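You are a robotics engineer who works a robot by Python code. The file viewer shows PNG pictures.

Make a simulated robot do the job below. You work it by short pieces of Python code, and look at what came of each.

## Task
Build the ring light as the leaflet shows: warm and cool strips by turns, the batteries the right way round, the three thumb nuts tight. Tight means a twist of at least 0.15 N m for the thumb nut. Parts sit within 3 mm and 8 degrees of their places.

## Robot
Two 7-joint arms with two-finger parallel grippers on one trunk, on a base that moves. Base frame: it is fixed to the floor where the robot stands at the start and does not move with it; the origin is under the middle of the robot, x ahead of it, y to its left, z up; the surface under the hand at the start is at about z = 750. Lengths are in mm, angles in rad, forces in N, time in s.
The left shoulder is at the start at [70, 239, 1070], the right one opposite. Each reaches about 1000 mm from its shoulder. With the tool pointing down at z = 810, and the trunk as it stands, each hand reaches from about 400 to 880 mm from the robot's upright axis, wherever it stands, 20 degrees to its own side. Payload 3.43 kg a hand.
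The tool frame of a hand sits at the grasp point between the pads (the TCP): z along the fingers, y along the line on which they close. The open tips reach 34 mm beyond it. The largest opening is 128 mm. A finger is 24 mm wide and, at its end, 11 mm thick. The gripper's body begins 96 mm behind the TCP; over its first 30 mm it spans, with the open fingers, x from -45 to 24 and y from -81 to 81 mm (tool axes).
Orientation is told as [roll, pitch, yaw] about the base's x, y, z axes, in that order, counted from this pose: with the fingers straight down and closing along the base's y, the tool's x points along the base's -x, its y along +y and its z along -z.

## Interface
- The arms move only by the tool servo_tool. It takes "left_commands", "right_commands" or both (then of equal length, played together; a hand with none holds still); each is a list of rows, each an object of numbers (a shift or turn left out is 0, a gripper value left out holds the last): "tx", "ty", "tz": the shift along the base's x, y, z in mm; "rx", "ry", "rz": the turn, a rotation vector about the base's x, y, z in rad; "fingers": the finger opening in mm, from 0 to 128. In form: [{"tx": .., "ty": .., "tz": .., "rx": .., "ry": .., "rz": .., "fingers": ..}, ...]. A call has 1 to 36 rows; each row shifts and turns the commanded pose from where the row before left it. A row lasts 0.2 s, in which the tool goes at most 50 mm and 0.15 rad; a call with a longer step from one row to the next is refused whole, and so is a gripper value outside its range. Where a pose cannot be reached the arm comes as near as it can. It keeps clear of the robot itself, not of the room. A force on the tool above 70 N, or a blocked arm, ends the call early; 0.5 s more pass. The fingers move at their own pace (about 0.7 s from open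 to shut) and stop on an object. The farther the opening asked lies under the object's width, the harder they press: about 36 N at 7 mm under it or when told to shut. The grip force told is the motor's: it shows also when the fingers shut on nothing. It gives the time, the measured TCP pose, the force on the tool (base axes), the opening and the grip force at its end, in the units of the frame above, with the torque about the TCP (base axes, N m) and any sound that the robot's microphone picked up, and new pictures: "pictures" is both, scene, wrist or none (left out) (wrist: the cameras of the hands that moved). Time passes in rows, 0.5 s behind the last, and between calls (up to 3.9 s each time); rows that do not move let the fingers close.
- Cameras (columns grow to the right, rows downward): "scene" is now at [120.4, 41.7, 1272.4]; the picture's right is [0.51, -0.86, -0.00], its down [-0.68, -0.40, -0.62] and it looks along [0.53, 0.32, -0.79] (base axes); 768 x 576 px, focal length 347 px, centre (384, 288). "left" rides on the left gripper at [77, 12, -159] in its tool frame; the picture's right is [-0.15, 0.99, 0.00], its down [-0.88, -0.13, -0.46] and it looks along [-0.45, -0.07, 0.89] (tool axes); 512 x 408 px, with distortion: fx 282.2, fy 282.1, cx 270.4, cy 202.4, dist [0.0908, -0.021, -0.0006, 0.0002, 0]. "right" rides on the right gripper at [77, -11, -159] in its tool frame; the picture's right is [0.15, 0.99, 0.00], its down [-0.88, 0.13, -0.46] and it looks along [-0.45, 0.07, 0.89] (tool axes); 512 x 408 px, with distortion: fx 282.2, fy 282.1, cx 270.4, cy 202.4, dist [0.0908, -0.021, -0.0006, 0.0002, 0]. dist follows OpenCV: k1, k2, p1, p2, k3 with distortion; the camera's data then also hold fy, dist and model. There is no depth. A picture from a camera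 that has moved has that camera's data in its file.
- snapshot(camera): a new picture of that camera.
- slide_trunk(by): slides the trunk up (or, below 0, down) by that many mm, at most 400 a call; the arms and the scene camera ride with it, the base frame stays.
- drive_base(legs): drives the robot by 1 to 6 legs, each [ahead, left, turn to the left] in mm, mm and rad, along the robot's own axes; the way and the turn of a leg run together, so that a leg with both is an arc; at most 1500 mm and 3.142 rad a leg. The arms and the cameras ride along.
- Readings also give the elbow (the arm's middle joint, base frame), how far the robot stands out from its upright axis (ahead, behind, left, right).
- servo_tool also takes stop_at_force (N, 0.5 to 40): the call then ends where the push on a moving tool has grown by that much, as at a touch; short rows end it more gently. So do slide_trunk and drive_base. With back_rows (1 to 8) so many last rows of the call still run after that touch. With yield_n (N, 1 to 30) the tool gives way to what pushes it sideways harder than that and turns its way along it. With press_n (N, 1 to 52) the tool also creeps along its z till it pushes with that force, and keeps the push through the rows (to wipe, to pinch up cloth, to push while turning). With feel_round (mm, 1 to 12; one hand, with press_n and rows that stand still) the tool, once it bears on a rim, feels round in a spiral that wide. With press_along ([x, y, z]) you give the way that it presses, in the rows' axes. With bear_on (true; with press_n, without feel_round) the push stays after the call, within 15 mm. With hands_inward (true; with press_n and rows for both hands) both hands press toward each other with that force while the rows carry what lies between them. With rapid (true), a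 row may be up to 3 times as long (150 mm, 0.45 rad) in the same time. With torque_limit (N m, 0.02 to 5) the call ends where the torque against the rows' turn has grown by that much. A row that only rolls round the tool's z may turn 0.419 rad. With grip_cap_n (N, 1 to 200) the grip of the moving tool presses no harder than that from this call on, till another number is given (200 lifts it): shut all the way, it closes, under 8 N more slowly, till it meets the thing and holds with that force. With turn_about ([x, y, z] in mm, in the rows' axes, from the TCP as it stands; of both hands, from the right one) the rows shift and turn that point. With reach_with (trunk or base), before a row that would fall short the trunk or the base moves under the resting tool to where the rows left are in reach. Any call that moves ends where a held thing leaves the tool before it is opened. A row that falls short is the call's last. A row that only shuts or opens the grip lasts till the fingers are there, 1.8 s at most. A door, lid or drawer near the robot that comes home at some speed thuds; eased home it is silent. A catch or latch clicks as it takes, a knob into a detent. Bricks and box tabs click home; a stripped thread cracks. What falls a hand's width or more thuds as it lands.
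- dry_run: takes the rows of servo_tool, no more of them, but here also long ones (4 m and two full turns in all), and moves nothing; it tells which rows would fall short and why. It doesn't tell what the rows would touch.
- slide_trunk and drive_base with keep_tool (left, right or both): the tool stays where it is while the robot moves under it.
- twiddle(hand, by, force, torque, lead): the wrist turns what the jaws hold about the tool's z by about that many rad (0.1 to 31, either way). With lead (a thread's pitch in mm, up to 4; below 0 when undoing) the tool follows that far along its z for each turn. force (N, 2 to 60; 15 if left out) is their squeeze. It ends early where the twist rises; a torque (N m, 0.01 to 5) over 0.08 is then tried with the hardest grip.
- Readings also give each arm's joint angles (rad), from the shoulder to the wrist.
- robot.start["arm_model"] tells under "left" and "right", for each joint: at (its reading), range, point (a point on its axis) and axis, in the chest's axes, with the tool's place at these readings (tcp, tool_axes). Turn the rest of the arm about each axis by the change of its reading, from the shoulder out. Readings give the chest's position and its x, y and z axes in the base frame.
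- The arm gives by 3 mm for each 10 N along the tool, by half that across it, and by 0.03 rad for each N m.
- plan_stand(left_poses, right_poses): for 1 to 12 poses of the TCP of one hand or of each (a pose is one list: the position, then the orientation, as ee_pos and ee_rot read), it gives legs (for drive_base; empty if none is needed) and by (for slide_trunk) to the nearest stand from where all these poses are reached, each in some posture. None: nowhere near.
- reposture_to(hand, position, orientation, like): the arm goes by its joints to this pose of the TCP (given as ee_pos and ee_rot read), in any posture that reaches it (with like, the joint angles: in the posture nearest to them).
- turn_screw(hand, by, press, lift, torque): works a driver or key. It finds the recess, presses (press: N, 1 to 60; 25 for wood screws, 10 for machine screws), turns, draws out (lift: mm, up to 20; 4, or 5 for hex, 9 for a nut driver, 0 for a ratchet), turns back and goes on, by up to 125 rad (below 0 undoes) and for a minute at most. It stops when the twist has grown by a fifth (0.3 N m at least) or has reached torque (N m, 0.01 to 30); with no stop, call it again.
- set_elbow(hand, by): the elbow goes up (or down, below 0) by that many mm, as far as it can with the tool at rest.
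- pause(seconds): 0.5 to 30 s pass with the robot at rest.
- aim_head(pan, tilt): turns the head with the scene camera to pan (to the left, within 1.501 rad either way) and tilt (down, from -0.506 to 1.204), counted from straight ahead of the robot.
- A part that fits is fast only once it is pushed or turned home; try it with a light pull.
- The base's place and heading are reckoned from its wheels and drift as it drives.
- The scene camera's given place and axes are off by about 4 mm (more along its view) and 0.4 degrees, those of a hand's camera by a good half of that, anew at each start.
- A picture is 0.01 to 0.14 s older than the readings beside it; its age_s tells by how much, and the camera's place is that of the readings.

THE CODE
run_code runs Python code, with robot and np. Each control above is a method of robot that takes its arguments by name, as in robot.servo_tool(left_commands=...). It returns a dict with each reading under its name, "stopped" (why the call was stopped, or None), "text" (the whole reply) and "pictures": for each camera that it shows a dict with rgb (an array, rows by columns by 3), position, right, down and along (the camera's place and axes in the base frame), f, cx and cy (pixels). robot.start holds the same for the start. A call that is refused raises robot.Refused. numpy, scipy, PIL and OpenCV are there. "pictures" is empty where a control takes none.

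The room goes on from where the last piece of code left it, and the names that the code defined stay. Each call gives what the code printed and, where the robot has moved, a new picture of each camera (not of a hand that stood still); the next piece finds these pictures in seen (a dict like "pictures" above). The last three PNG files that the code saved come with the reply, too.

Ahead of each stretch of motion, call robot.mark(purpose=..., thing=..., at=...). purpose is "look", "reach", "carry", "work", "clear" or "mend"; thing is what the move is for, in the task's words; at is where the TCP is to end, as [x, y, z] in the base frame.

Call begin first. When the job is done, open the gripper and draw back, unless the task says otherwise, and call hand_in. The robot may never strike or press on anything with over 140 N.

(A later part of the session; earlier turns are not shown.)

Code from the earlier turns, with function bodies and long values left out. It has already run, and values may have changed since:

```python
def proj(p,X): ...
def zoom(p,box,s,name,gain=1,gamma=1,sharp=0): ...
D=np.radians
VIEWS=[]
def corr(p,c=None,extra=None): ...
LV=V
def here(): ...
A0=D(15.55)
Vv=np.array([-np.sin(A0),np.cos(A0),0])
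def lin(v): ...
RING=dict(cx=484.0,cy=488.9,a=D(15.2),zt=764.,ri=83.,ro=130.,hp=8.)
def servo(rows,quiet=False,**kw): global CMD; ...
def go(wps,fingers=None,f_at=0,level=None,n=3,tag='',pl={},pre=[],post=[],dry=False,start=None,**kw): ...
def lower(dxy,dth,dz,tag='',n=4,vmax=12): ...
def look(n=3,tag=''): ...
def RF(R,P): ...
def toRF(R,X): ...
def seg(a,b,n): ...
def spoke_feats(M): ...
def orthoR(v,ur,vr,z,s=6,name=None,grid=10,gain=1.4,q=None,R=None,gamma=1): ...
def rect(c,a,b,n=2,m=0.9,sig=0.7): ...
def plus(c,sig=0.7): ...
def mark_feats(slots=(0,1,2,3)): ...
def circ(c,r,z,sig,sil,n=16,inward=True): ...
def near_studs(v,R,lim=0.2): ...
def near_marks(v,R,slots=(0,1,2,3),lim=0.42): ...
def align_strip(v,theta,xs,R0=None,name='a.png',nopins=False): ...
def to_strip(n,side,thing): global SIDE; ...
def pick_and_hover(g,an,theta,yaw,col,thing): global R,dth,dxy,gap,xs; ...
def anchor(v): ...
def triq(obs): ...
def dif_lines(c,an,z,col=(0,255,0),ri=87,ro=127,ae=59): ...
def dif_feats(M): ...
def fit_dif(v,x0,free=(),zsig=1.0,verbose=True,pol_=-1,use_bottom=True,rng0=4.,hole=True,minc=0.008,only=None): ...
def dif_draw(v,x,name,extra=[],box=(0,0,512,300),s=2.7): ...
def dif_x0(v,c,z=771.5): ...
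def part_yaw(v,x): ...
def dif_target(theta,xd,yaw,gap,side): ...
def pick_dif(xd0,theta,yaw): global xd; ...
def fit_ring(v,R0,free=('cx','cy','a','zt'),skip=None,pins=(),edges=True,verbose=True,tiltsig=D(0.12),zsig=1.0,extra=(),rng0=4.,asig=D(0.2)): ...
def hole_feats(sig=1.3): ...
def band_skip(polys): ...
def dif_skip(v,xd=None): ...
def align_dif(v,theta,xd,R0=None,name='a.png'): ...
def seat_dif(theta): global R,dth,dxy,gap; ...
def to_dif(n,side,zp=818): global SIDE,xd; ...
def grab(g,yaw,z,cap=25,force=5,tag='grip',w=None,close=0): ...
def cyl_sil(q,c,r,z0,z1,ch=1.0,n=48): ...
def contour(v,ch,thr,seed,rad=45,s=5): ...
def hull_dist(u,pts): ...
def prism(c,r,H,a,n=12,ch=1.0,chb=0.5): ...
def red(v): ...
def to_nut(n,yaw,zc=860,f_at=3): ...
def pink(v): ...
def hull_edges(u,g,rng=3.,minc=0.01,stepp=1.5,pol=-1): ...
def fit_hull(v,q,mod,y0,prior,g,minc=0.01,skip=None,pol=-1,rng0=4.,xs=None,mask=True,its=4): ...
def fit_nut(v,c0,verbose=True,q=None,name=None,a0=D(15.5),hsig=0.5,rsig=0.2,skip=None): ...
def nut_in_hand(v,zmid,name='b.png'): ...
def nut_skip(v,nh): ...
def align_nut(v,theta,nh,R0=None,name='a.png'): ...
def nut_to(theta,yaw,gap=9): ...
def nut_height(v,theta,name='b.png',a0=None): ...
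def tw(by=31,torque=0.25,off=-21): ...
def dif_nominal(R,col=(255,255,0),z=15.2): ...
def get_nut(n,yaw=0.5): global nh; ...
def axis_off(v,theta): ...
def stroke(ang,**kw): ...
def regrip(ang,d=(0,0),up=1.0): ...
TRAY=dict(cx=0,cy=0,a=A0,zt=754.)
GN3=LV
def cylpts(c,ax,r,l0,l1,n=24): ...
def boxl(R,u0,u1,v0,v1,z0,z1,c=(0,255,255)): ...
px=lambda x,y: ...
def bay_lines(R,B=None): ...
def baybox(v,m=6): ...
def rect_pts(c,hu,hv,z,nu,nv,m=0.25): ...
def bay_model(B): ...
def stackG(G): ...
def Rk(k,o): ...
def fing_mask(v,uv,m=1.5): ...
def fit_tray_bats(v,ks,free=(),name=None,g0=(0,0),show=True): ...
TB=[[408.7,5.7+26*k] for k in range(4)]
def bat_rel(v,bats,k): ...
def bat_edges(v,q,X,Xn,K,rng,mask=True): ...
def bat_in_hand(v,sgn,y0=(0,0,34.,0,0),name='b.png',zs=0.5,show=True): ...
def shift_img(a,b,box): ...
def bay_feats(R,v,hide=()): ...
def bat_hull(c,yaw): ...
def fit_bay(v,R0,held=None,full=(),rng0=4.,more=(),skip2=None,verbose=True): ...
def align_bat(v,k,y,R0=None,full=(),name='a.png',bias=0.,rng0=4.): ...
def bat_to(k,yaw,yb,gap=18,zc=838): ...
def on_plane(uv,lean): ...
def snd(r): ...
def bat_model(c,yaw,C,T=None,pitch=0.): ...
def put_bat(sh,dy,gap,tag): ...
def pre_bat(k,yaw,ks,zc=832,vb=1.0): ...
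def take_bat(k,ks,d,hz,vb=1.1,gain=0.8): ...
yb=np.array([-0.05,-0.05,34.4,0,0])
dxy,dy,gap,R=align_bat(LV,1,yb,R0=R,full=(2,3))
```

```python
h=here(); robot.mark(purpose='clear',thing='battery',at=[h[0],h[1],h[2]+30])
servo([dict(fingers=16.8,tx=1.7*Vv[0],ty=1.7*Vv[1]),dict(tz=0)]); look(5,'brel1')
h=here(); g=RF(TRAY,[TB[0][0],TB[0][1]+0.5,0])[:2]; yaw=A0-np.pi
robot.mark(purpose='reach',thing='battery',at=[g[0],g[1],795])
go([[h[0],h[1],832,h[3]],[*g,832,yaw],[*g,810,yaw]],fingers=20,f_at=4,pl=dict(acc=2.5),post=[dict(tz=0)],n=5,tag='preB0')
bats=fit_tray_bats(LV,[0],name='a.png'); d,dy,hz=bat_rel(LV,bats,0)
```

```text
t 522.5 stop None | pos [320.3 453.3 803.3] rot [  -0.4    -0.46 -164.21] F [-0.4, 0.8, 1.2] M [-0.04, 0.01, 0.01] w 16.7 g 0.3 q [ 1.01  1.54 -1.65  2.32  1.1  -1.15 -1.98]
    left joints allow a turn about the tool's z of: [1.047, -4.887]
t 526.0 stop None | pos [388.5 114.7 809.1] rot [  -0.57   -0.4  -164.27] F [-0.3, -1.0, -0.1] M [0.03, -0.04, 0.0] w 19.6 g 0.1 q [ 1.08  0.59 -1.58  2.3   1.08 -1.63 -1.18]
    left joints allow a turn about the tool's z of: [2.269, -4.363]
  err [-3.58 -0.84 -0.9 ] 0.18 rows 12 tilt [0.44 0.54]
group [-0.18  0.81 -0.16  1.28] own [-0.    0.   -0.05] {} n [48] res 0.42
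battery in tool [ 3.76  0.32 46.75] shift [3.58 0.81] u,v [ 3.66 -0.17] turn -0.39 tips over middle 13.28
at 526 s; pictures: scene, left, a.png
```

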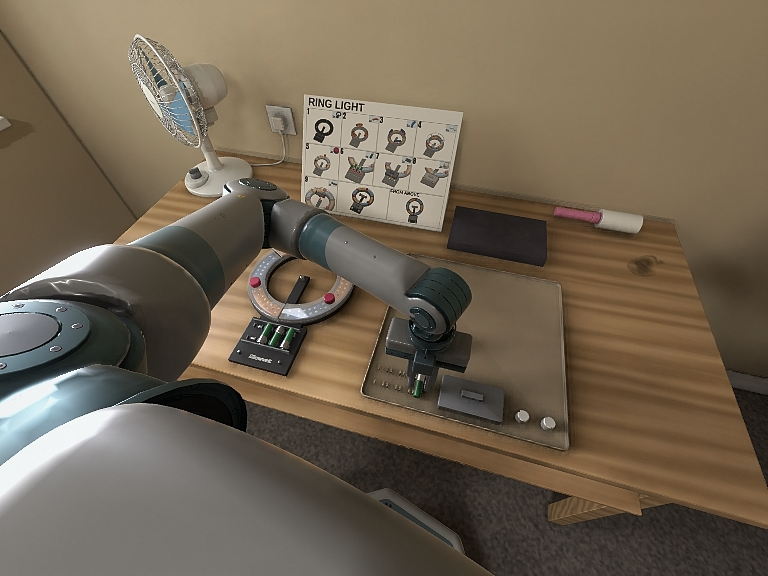

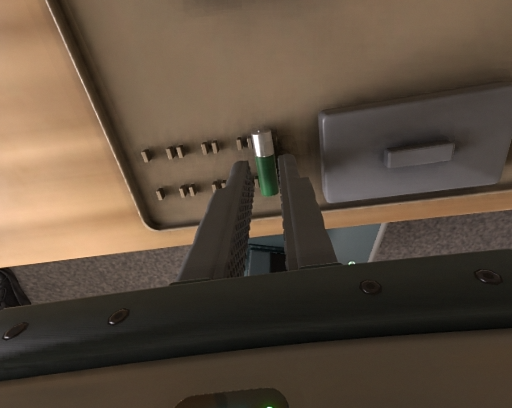

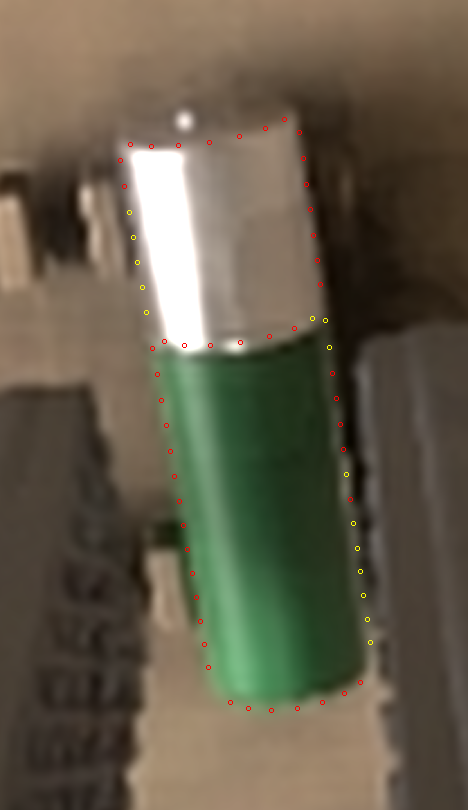

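```python
PB0=LV
if take_bat(0,[0],d,hz+0.7,vb=0.,gain=0.8):
    yb=bat_in_hand(LV,1,y0=(0,0,34.4,0,0))
```

```text
t 528.3 stop stopped in row 8 (left hand): the force on the tool changed by as much as was asked; the commanded pose now lies on the row's line, as far along as the tool got | pos [393.9 117.2 796.2] rot [  -0.46   -0.4  -164.27] F [-0.4, 0.3, 0.1] M [0.02, 0.02, 0.01] w 19.6 g 0.1 q [ 1.06  0.6  -1.59  2.26  1.06 -1.61 -1.21]
    left joints allow a turn about the tool's z of: [2.269, -4.363] | stopped in row 8 (left hand): the force on the tool changed by as much as was asked; the commanded pose now lies on the row's line, as far along as the tool got
group [ 0.84  0.78 -0.04  2.05] own [ 0.    0.   -0.01] {} n [27] res 0.34
battery in tool [-1.14  1.09 33.11] shift [-0.8  -1.36] u,v [-1.14 -1.1 ] turn -0.24 tips over middle -0.39
t 529.1 stop None | pos [392.3 115.6 794.8] rot [  -0.63   -0.23 -164.38] F [-0.6, 0.4, 4.9] M [-0.01, 0.02, -0.04] w 13.7 g 9.5 q [ 1.06  0.6  -1.59  2.26  1.05 -1.61 -1.2 ]
    left joints allow a turn about the tool's z of: [2.269, -4.363]
battery in hand [-1.43 -0.04 34.37] [0.02 0.44] n [4 6 2 4 7] res 0.6
at 529 s; pictures: scene, left, a.png, b.png
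```

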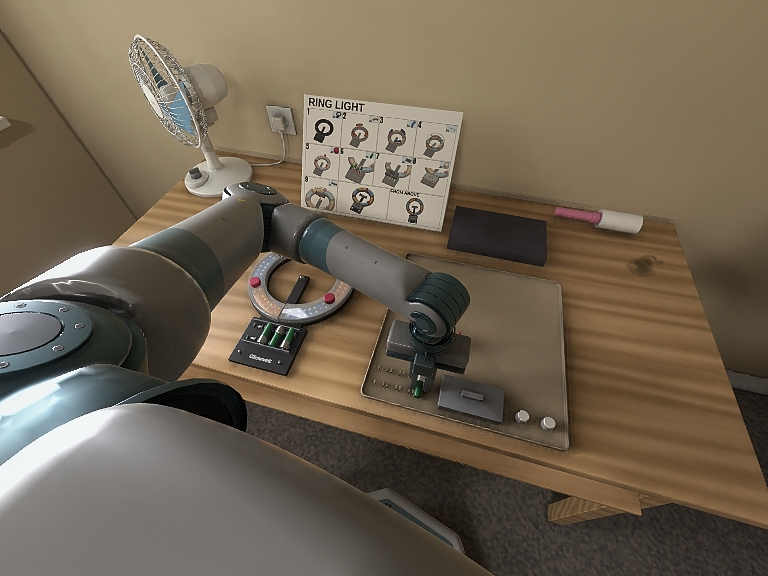

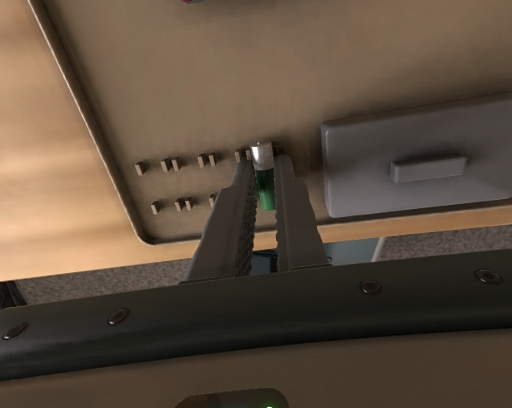

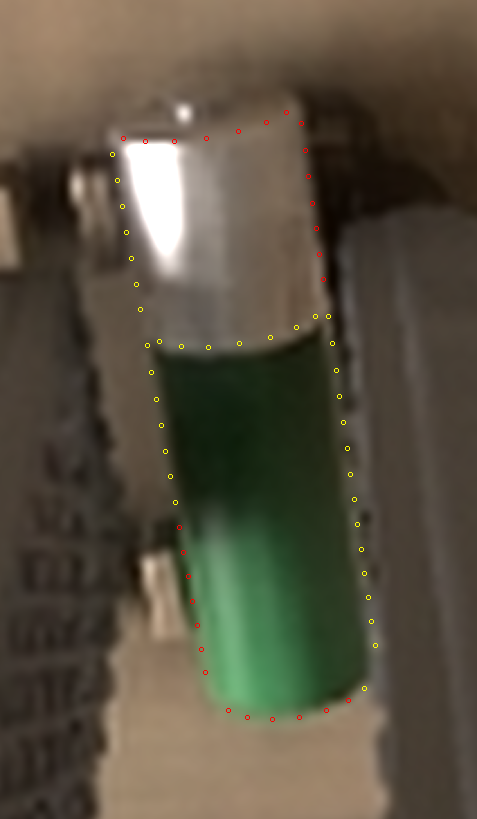

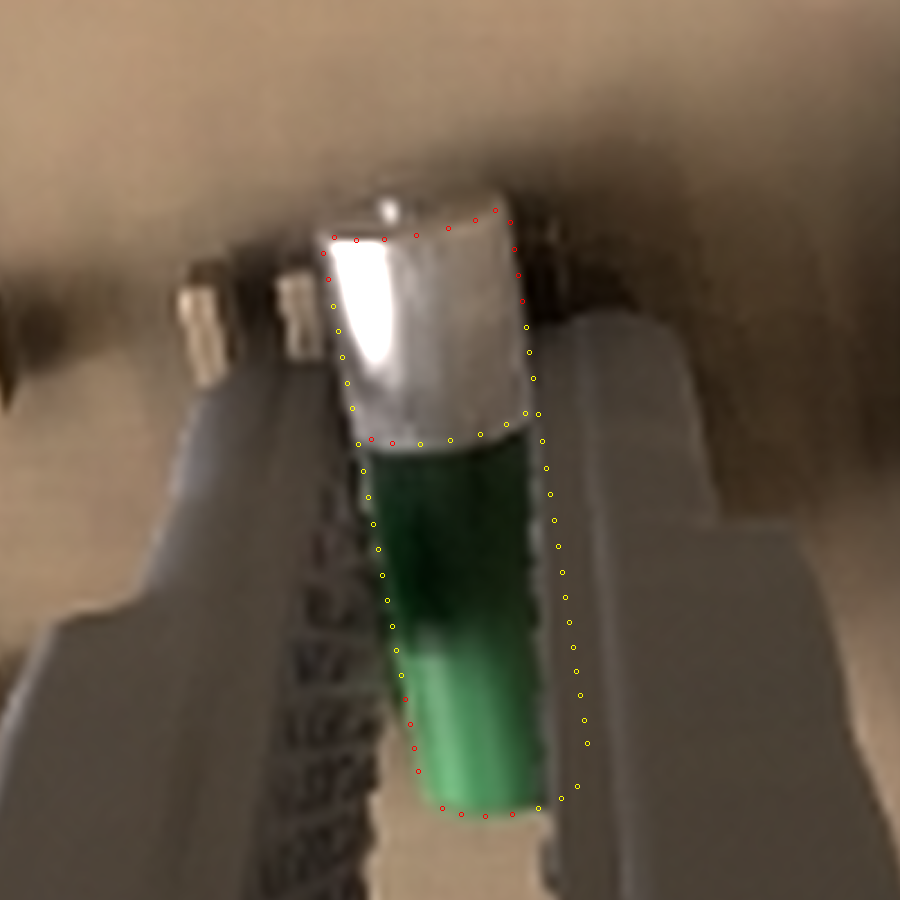

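```python
GB0=LV; yb=np.array([-1.42,-0.04,34.4,0,0])
bat_to(0,RING['a']+D(0.2)-np.pi,yb,zc=836)
y=bat_in_hand(LV,1,y0=(-1.4,0,34.4,0,0),name=None)
dxy,dy,gap,R=align_bat(LV,0,yb,R0=R,full=(1,2,3),bias=0.2)
```

```text
t 532.6 stop None | pos [313.3 481.8 821.3] rot [  -0.63   -0.29 -164.38] F [0.1, -0.9, 0.4] M [0.0, 0.0, 0.02] w 13.6 g 10.1 q [ 0.97  1.62 -1.57  2.31  1.16 -1.14 -2.08]
    left joints allow a turn about the tool's z of: [0.873, -5.061]
  err [-1.24  0.73 -0.4 ] 0.02 rows 13 tilt [0.53 0.45]
battery in hand [-1.38  0.02 34.6 ] [ 0.11 -0.37] n [4 6 4 4 7] res 0.4
ring {'cx': 485.26, 'cy': 485.97, 'a': 15.72, 'zt': 761.58} tilt [-0.03  0.03] sd [0.183 0.384 0.002 0.429] groups 15 edges [(101, 0.4)]
ring {'cx': 485.27, 'cy': 485.97, 'a': 15.72, 'zt': 761.58} tilt [-0.03  0.03] sd [0.184 0.392 0.002 0.432] groups 15 edges [(96, 0.4)]
battery from its seat u,v,z [-0.28  3.99 18.24] turn 0.1
at 533 s; pictures: scene, left, a.png
```

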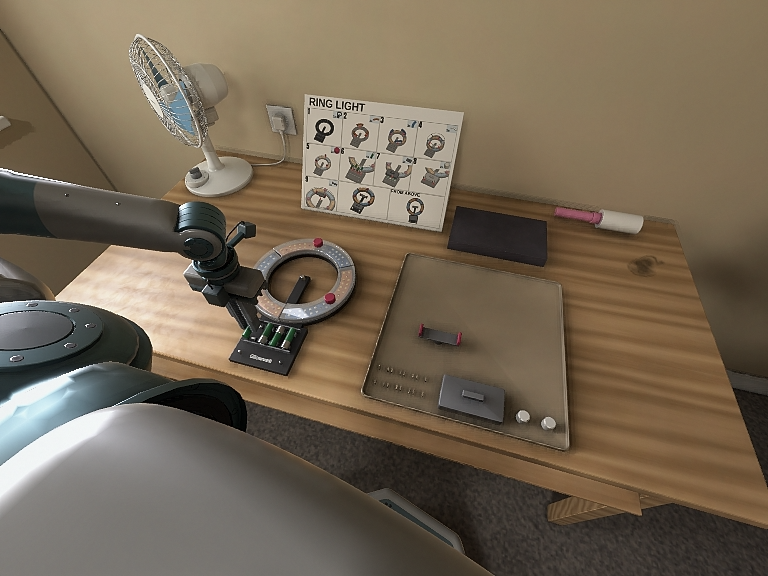

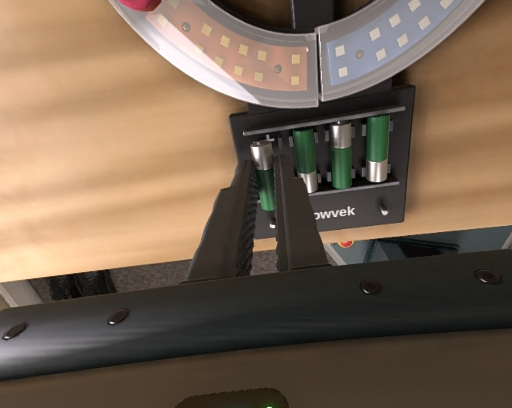

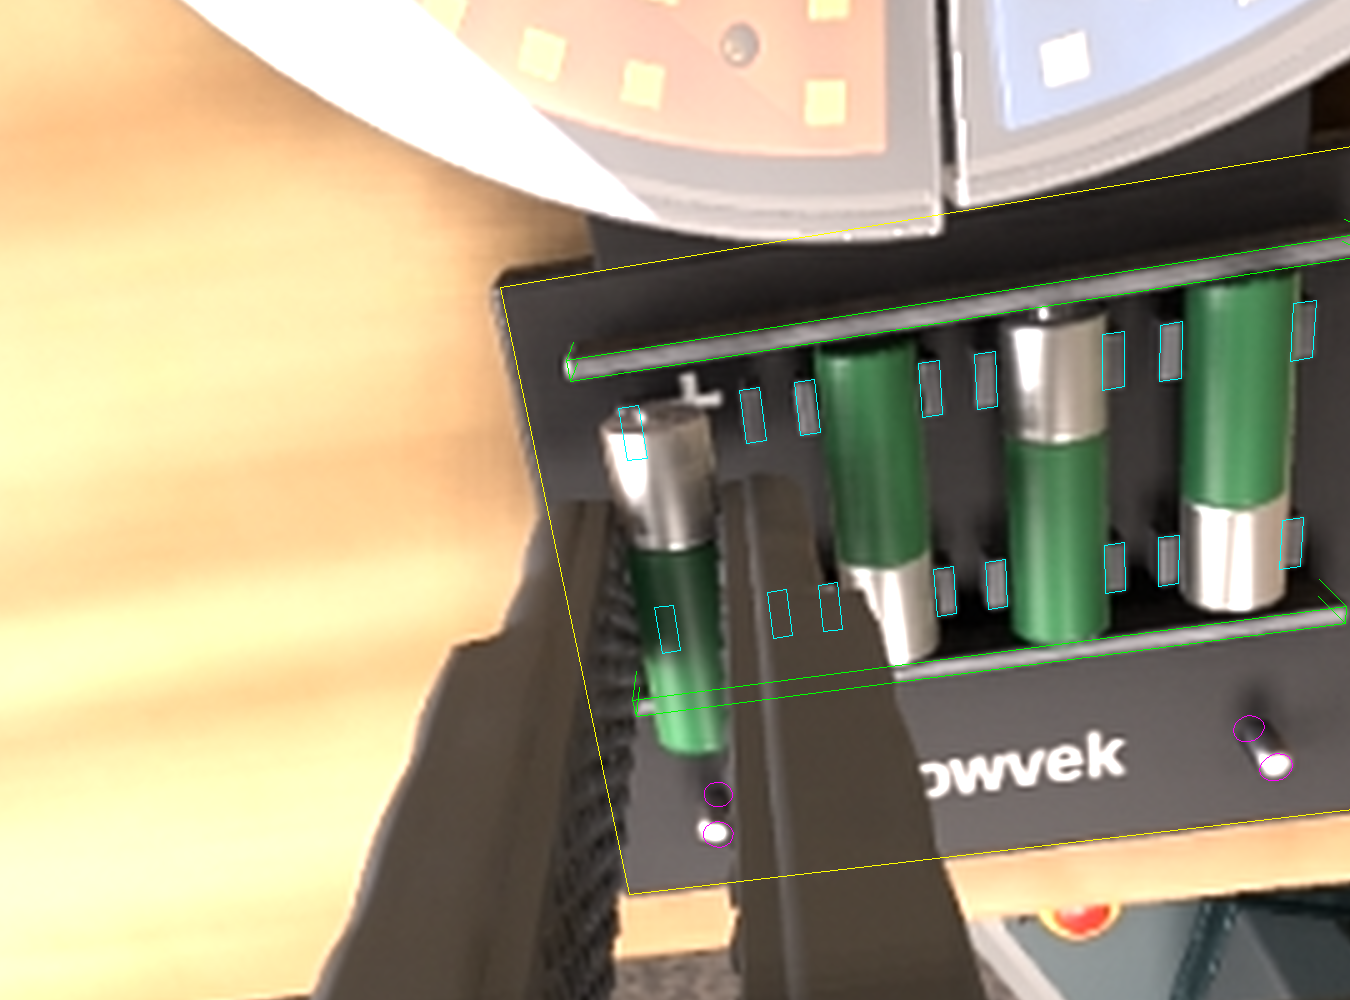

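```python
HB0=LV
lower((dxy+0.4*Vv[:2])*0.92,dy*0.7,-(gap-13),tag='blow0',n=5)
dxy,dy,gap,R=align_bat(LV,0,yb,R0=R,full=(1,2,3),bias=0.2)
```

```text
t 533.4 stop None | pos [316.7 476.9 814.5] rot [  -0.63   -0.29 -164.21] F [0.3, 0.2, -0.8] M [0.01, 0.02, -0.01] w 13.6 g 10.4 q [ 0.97  1.6  -1.57  2.3   1.15 -1.13 -2.06]
    left joints allow a turn about the tool's z of: [0.873, -5.061]
  err [ 2.08 -1.84 -1.56] 0.1 rows 3 tilt [0.53 0.45]
ring {'cx': 485.5, 'cy': 485.7, 'a': 15.88, 'zt': 760.64} tilt [-0.04  0.02] sd [0.178 0.398 0.002 0.42 ] groups 13 edges [(88, 0.35)]
ring {'cx': 485.47, 'cy': 485.65, 'a': 15.87, 'zt': 760.52} tilt [-0.04  0.03] sd [0.18  0.409 0.002 0.421] groups 13 edges [(90, 0.3)]
battery from its seat u,v,z [ 1.65 -0.87 12.49] turn 0.08
at 533 s; pictures: scene, left, a.png
```

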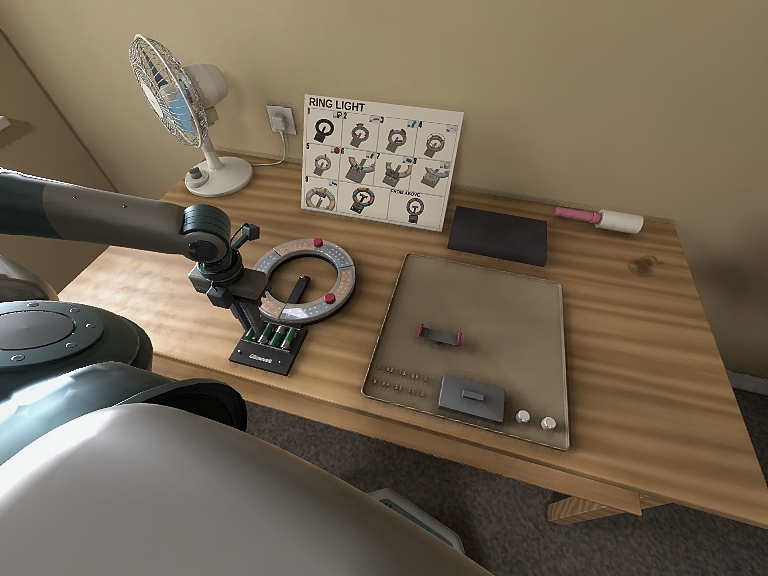

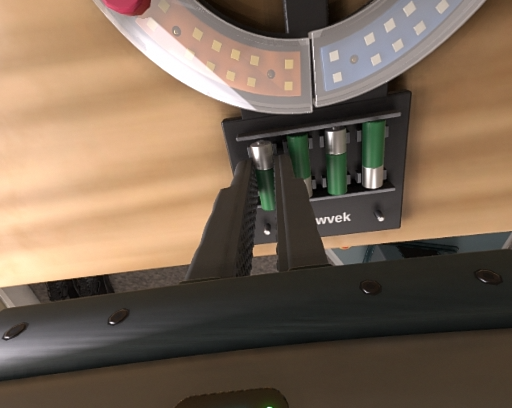

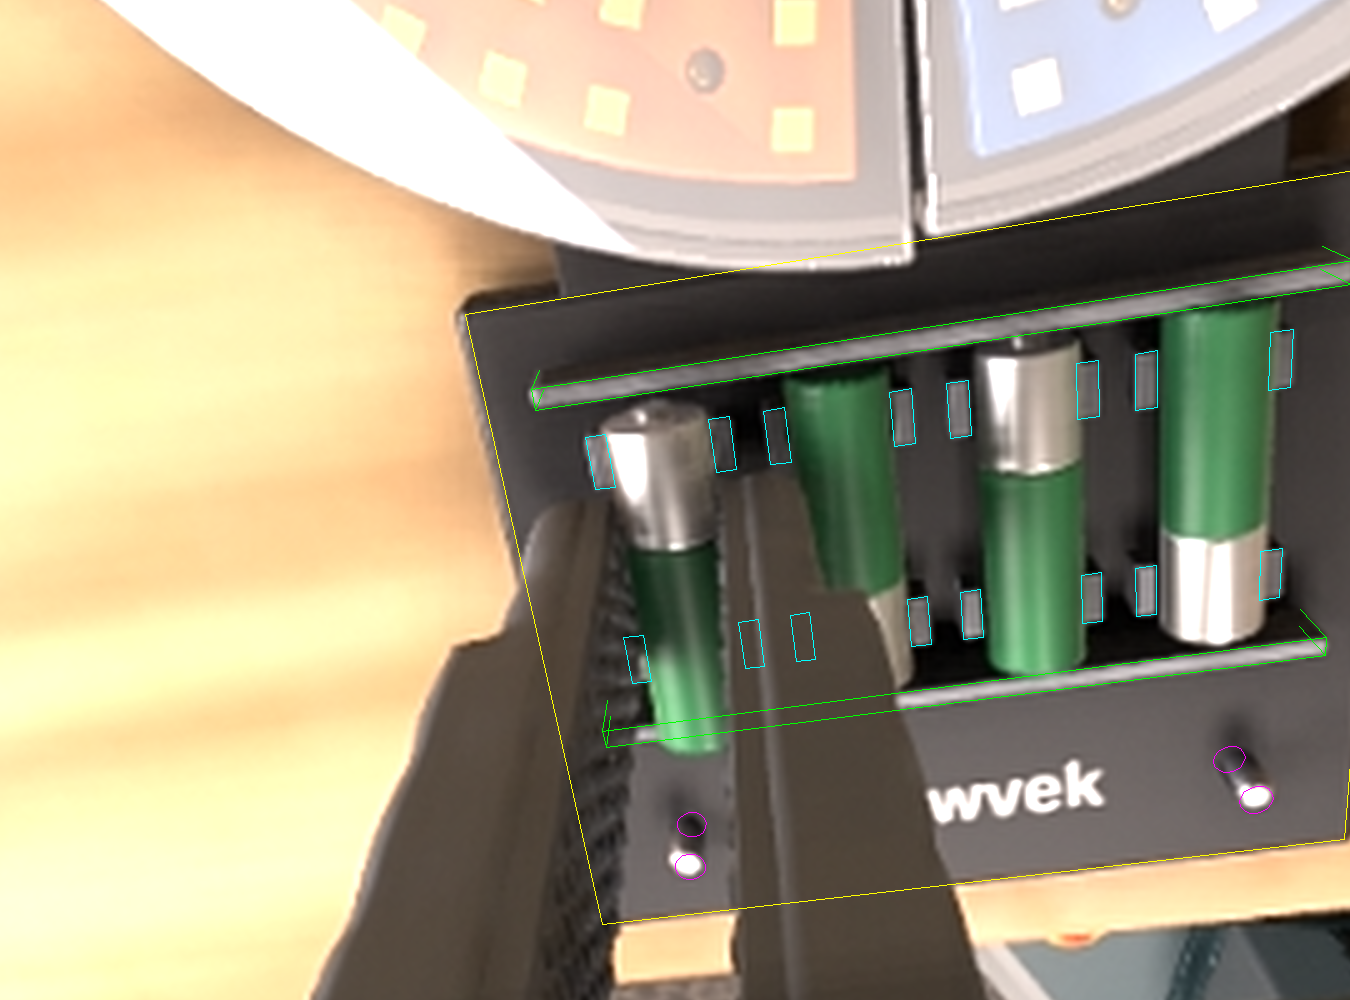

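```python
put_bat((dxy+0.2*Vv[:2])*0.85,dy,gap,'bin0')
dxy,dy,gap,R=align_bat(LV,0,yb,R0=R,full=(1,2,3))
```

```text
t 534.7 stop stopped in row 4 (left hand): the force on the tool changed by as much as was asked; the commanded pose now lies on the row's line, as far along as the tool got | pos [315.2 478.4 814.8] rot [  -0.63   -0.4  -164.38] F [-0.1, -0.8, -1.1] M [-0.02, 0.0, -0.02] w 13.6 g 10.6 q [ 0.96  1.6  -1.57  2.3   1.15 -1.13 -2.07]
    left joints allow a turn about the tool's z of: [0.873, -5.061] | stopped in row 4 (left hand): the force on the tool changed by as much as was asked; the commanded pose now lies on the row's line, as far along as the tool got
[]
ring {'cx': 484.45, 'cy': 485.54, 'a': 15.77, 'zt': 761.67} tilt [-0.04  0.03] sd [0.186 0.426 0.002 0.443] groups 12 edges [(84, 0.38)]
ring {'cx': 484.37, 'cy': 485.48, 'a': 15.76, 'zt': 761.53} tilt [-0.04  0.03] sd [0.18  0.413 0.002 0.448] groups 12 edges [(88, 0.3)]
battery from its seat u,v,z [ 1.59  0.55 11.79] turn 0.15
at 535 s; pictures: scene, a.png
```

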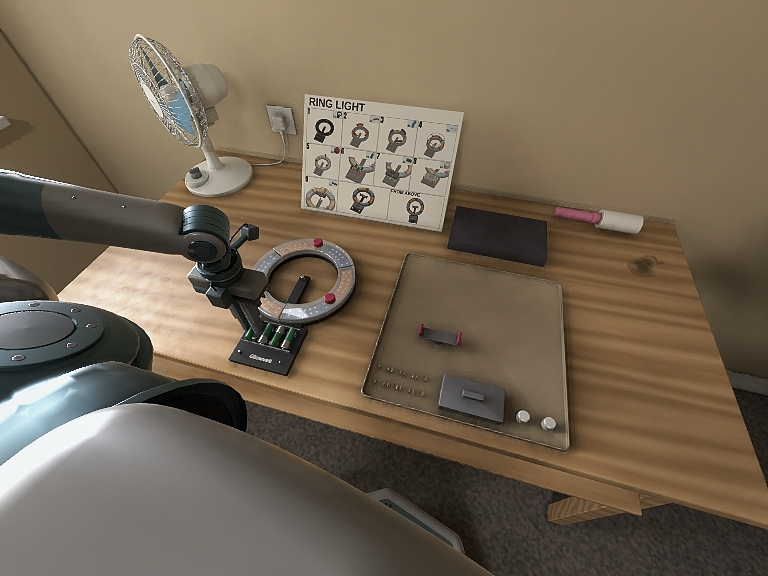

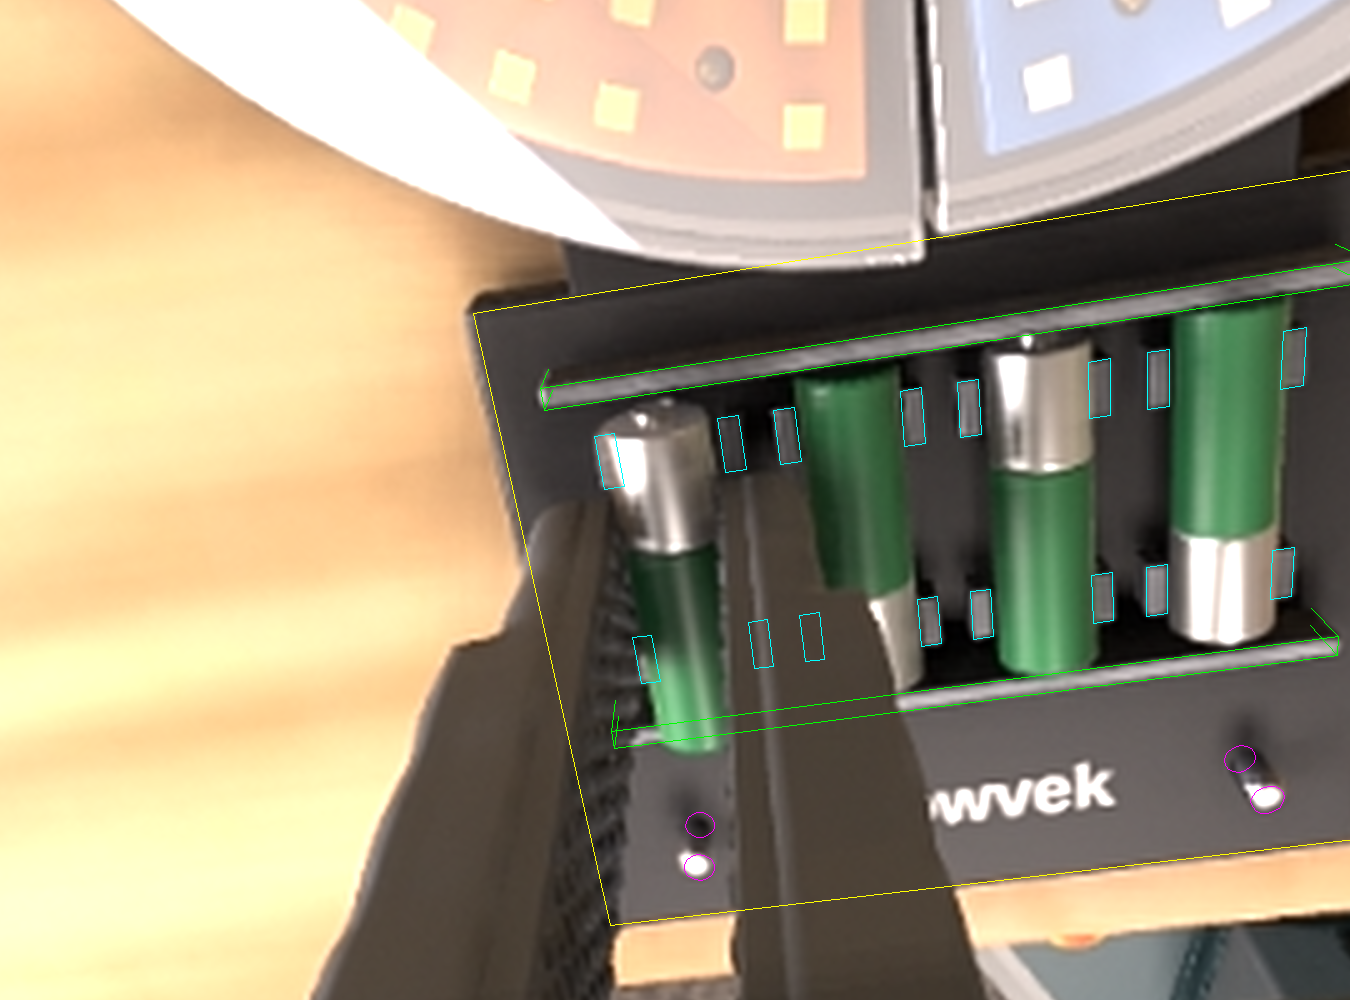

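```python
y=bat_in_hand(LV,1,y0=(-1.4,0,34.4,0,0),name='b.png')
for bx in((251,142,272,168),(260,195,272,212)): print(shift_img(VIEWS[-2],LV,bx))
sh=dxy+0.2*Vv[:2]
r=servo([dict(tx=sh[0]*.5,ty=sh[1]*.5,tz=1.0),dict(tx=sh[0]*.5,ty=sh[1]*.5,tz=0),dict(tz=0)]+[dict(tz=-2)]*8,stop_at_force=3.5); look(5,'bin0b')
dxy,dy,gap,R=align_bat(LV,0,yb,R0=R,full=(1,2,3))
```

```text
battery in hand [-1.57  0.01 34.69] [ 0.08 -2.19] n [4 6 4 4 6] res 0.39
[0.021 0.574 0.997 4.958]
[0.004 0.021 0.997 3.624]
t 537.3 stop stopped in row 11 (left hand): the force on the tool changed by as much as was asked; the commanded pose now lies on the row's line, as far along as the tool got | pos [314.  477.  803.1] rot [  -0.63   -0.4  -164.38] F [1.4, 0.8, -0.3] M [0.0, -0.02, 0.04] w 13.6 g 10.1 q [ 0.94  1.59 -1.58  2.29  1.12 -1.11 -2.05]
    left joints allow a turn about the tool's z of: [0.873, -5.061] | stopped in row 11 (left hand): the force on the tool changed by as much as was asked; the commanded pose now lies on the row's line, as far along as the tool got
ring {'cx': 484.49, 'cy': 485.3, 'a': 15.74, 'zt': 760.51} tilt [-0.05  0.05] sd [0.181 0.401 0.002 0.427] groups 12 edges [(82, 0.37)]
ring {'cx': 484.48, 'cy': 485.33, 'a': 15.75, 'zt': 760.51} tilt [-0.05  0.05] sd [0.18  0.408 0.002 0.422] groups 12 edges [(85, 0.39)]
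battery from its seat u,v,z [-0.04 -0.35  1.1 ] turn 0.13
at 537 s; pictures: scene, left, b.png, a.png
```

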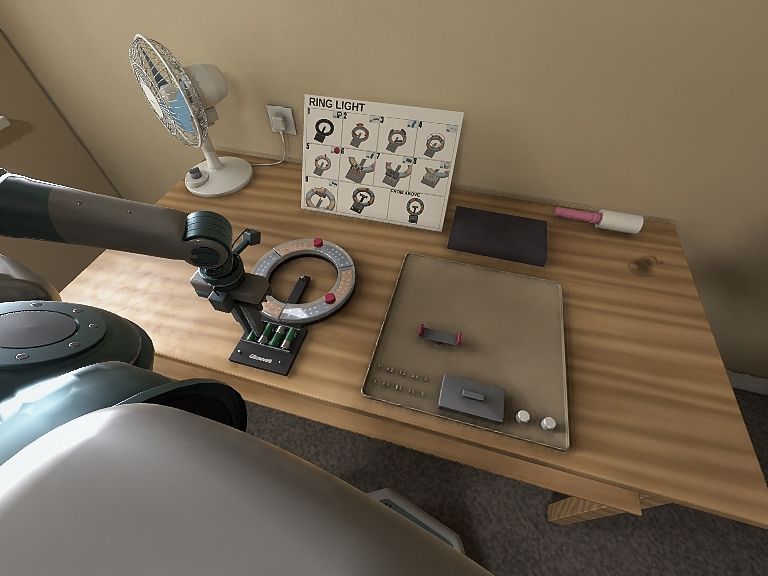

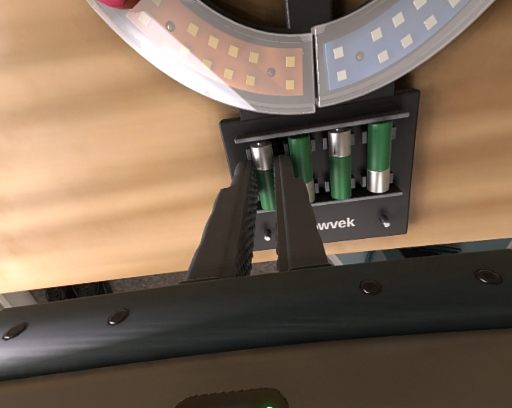

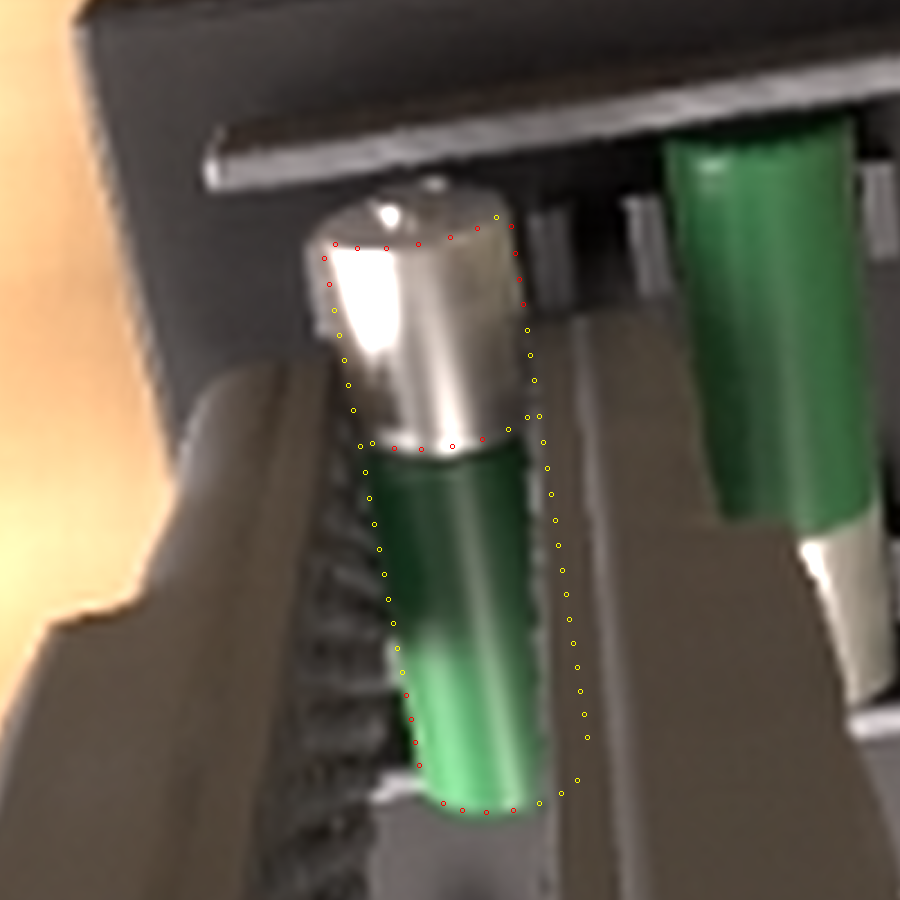

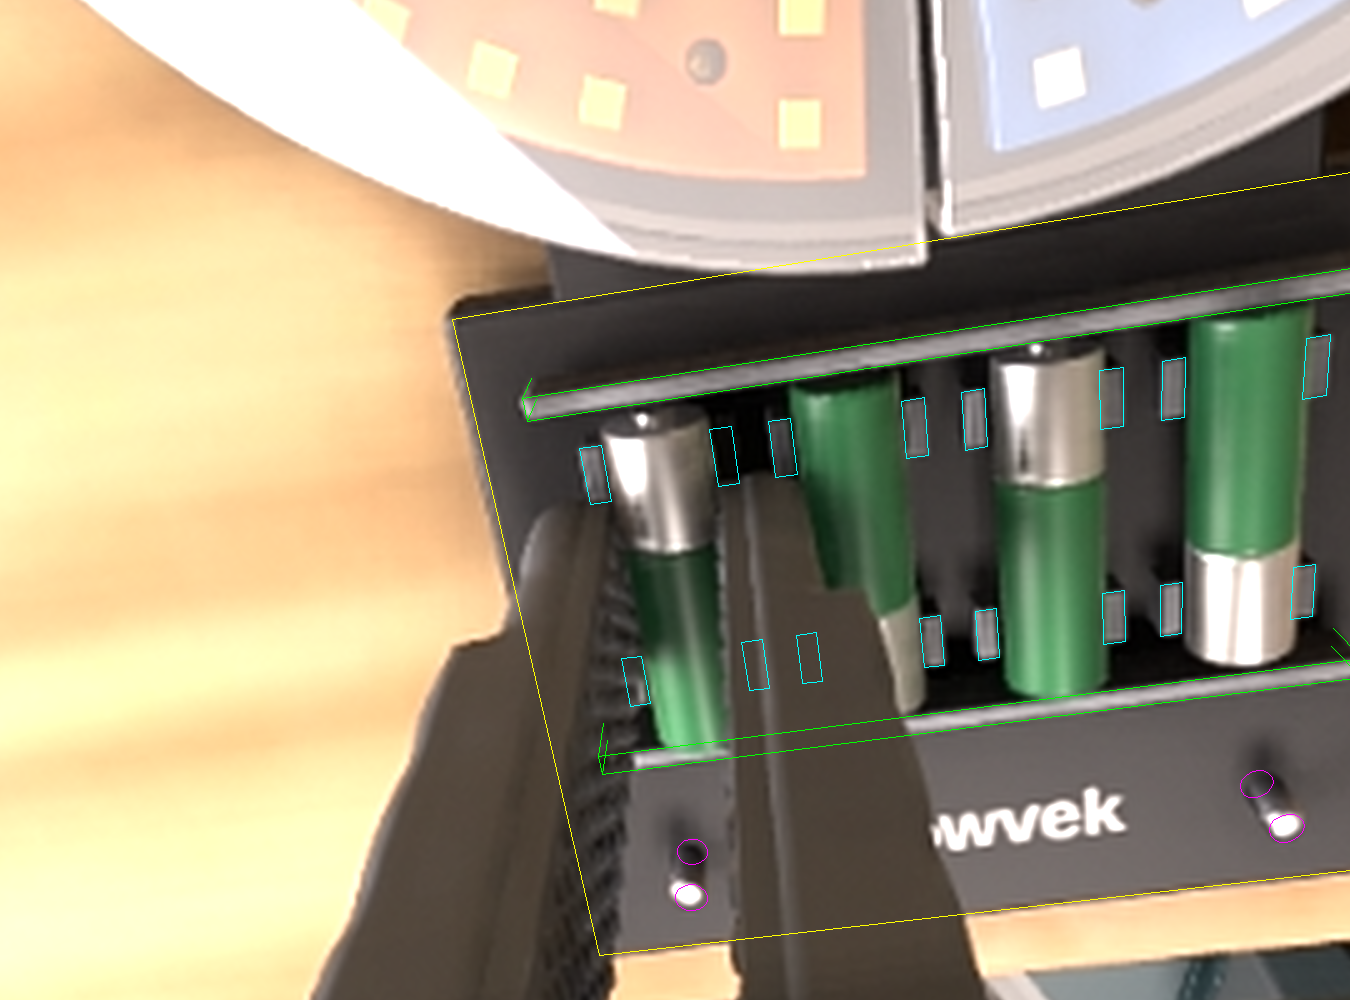

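```python
h=here(); robot.mark(purpose='clear',thing='battery',at=[h[0],h[1],h[2]+30])
servo([dict(fingers=16.8,tx=1.3*Vv[0],ty=1.3*Vv[1]),dict(tz=0)]); look(5,'brel0'); BREL=LV
zoom(LV,(220,100,420,250),6,'c.png',1.5)
Pc=RF(TRAY,[406,-95,20])
for i,v in enumerate(VIEWS):
    u=proj(corr(v),Pc)
    if 0<u[0]<512 and 0<u[1]<300: print(i,v['tag'],u.round(0),toRF(TRAY,corr(v)['position']).round(0))
orthoR(GN3,(360,450),(-170,-20),20,8,'a.png',q=corr(GN3),R=TRAY,gain=1.6)
orthoR(PB0,(360,450),(-170,-20),20,8,'b.png',q=corr(PB0),R=TRAY,gain=1.8)
```

```text
t 537.8 stop None | pos [314.6 477.5 803.1] rot [  -0.63   -0.4  -164.38] F [-0.2, 0.3, 0.2] M [-0.01, -0.03, 0.0] w 16.4 g 0.1 q [ 0.94  1.59 -1.58  2.29  1.12 -1.11 -2.06]
    left joints allow a turn about the tool's z of: [0.873, -5.061]
29 preC1 [482. 265.] [ 553. -272.  208.]
30 grip [496. 283.] [ 552. -276.  189.]
34 preC2 [32. 10.] [ 528. -130.  208.]
39 preC3 [132.   0.] [ 475. -128.  210.]
44 preD3 [ 84. 281.] [596.  62. 221.]
49 preD2 [  3. 295.] [663.  60. 216.]
63 preN1 [ 42. 166.] [403.  74. 211.]
64 grip [  6. 176.] [406.  78. 189.]
71 preN2 [102. 133.] [407.  25. 211.]
72 grip [ 87. 150.] [403.  27. 191.]
82 preN3 [170. 112.] [400. -24. 210.]
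83 grip [154. 110.] [404. -23. 189.]
103 preB2 [ 59. 192.] [338.  72. 212.]
104 lowB2 [ 48. 203.] [335.  74. 203.]
105 inB2 [ 46. 203.] [337.  72. 199.]
106 inB2 [ 36. 207.] [337.  75. 193.]
107 gripB2 [ 35. 206.] [338.  74. 194.]
108 gripB2b [ 35. 206.] [337.  75. 193.]
109 gripB2c [ 35. 206.] [337.  75. 193.]
110 liftB2 [ 43. 205.] [335.  74. 198.]
115 preB1 [ 94. 191.] [336.  47. 214.]
116 lowB1 [ 81. 198.] [336.  49. 202.]
117 inB1 [ 75. 201.] [337.  50. 196.]
118 gripB1 [ 77. 204.] [335.  48. 194.]
123 preB0 [416. 150.] [478.  -8. 208.]
124 inB0 [425. 165.] [484.  -7. 195.]
125 gripB0 [425. 163.] [481.  -9. 194.]
at 538 s; pictures: scene, left, c.png, a.png, b.png
```

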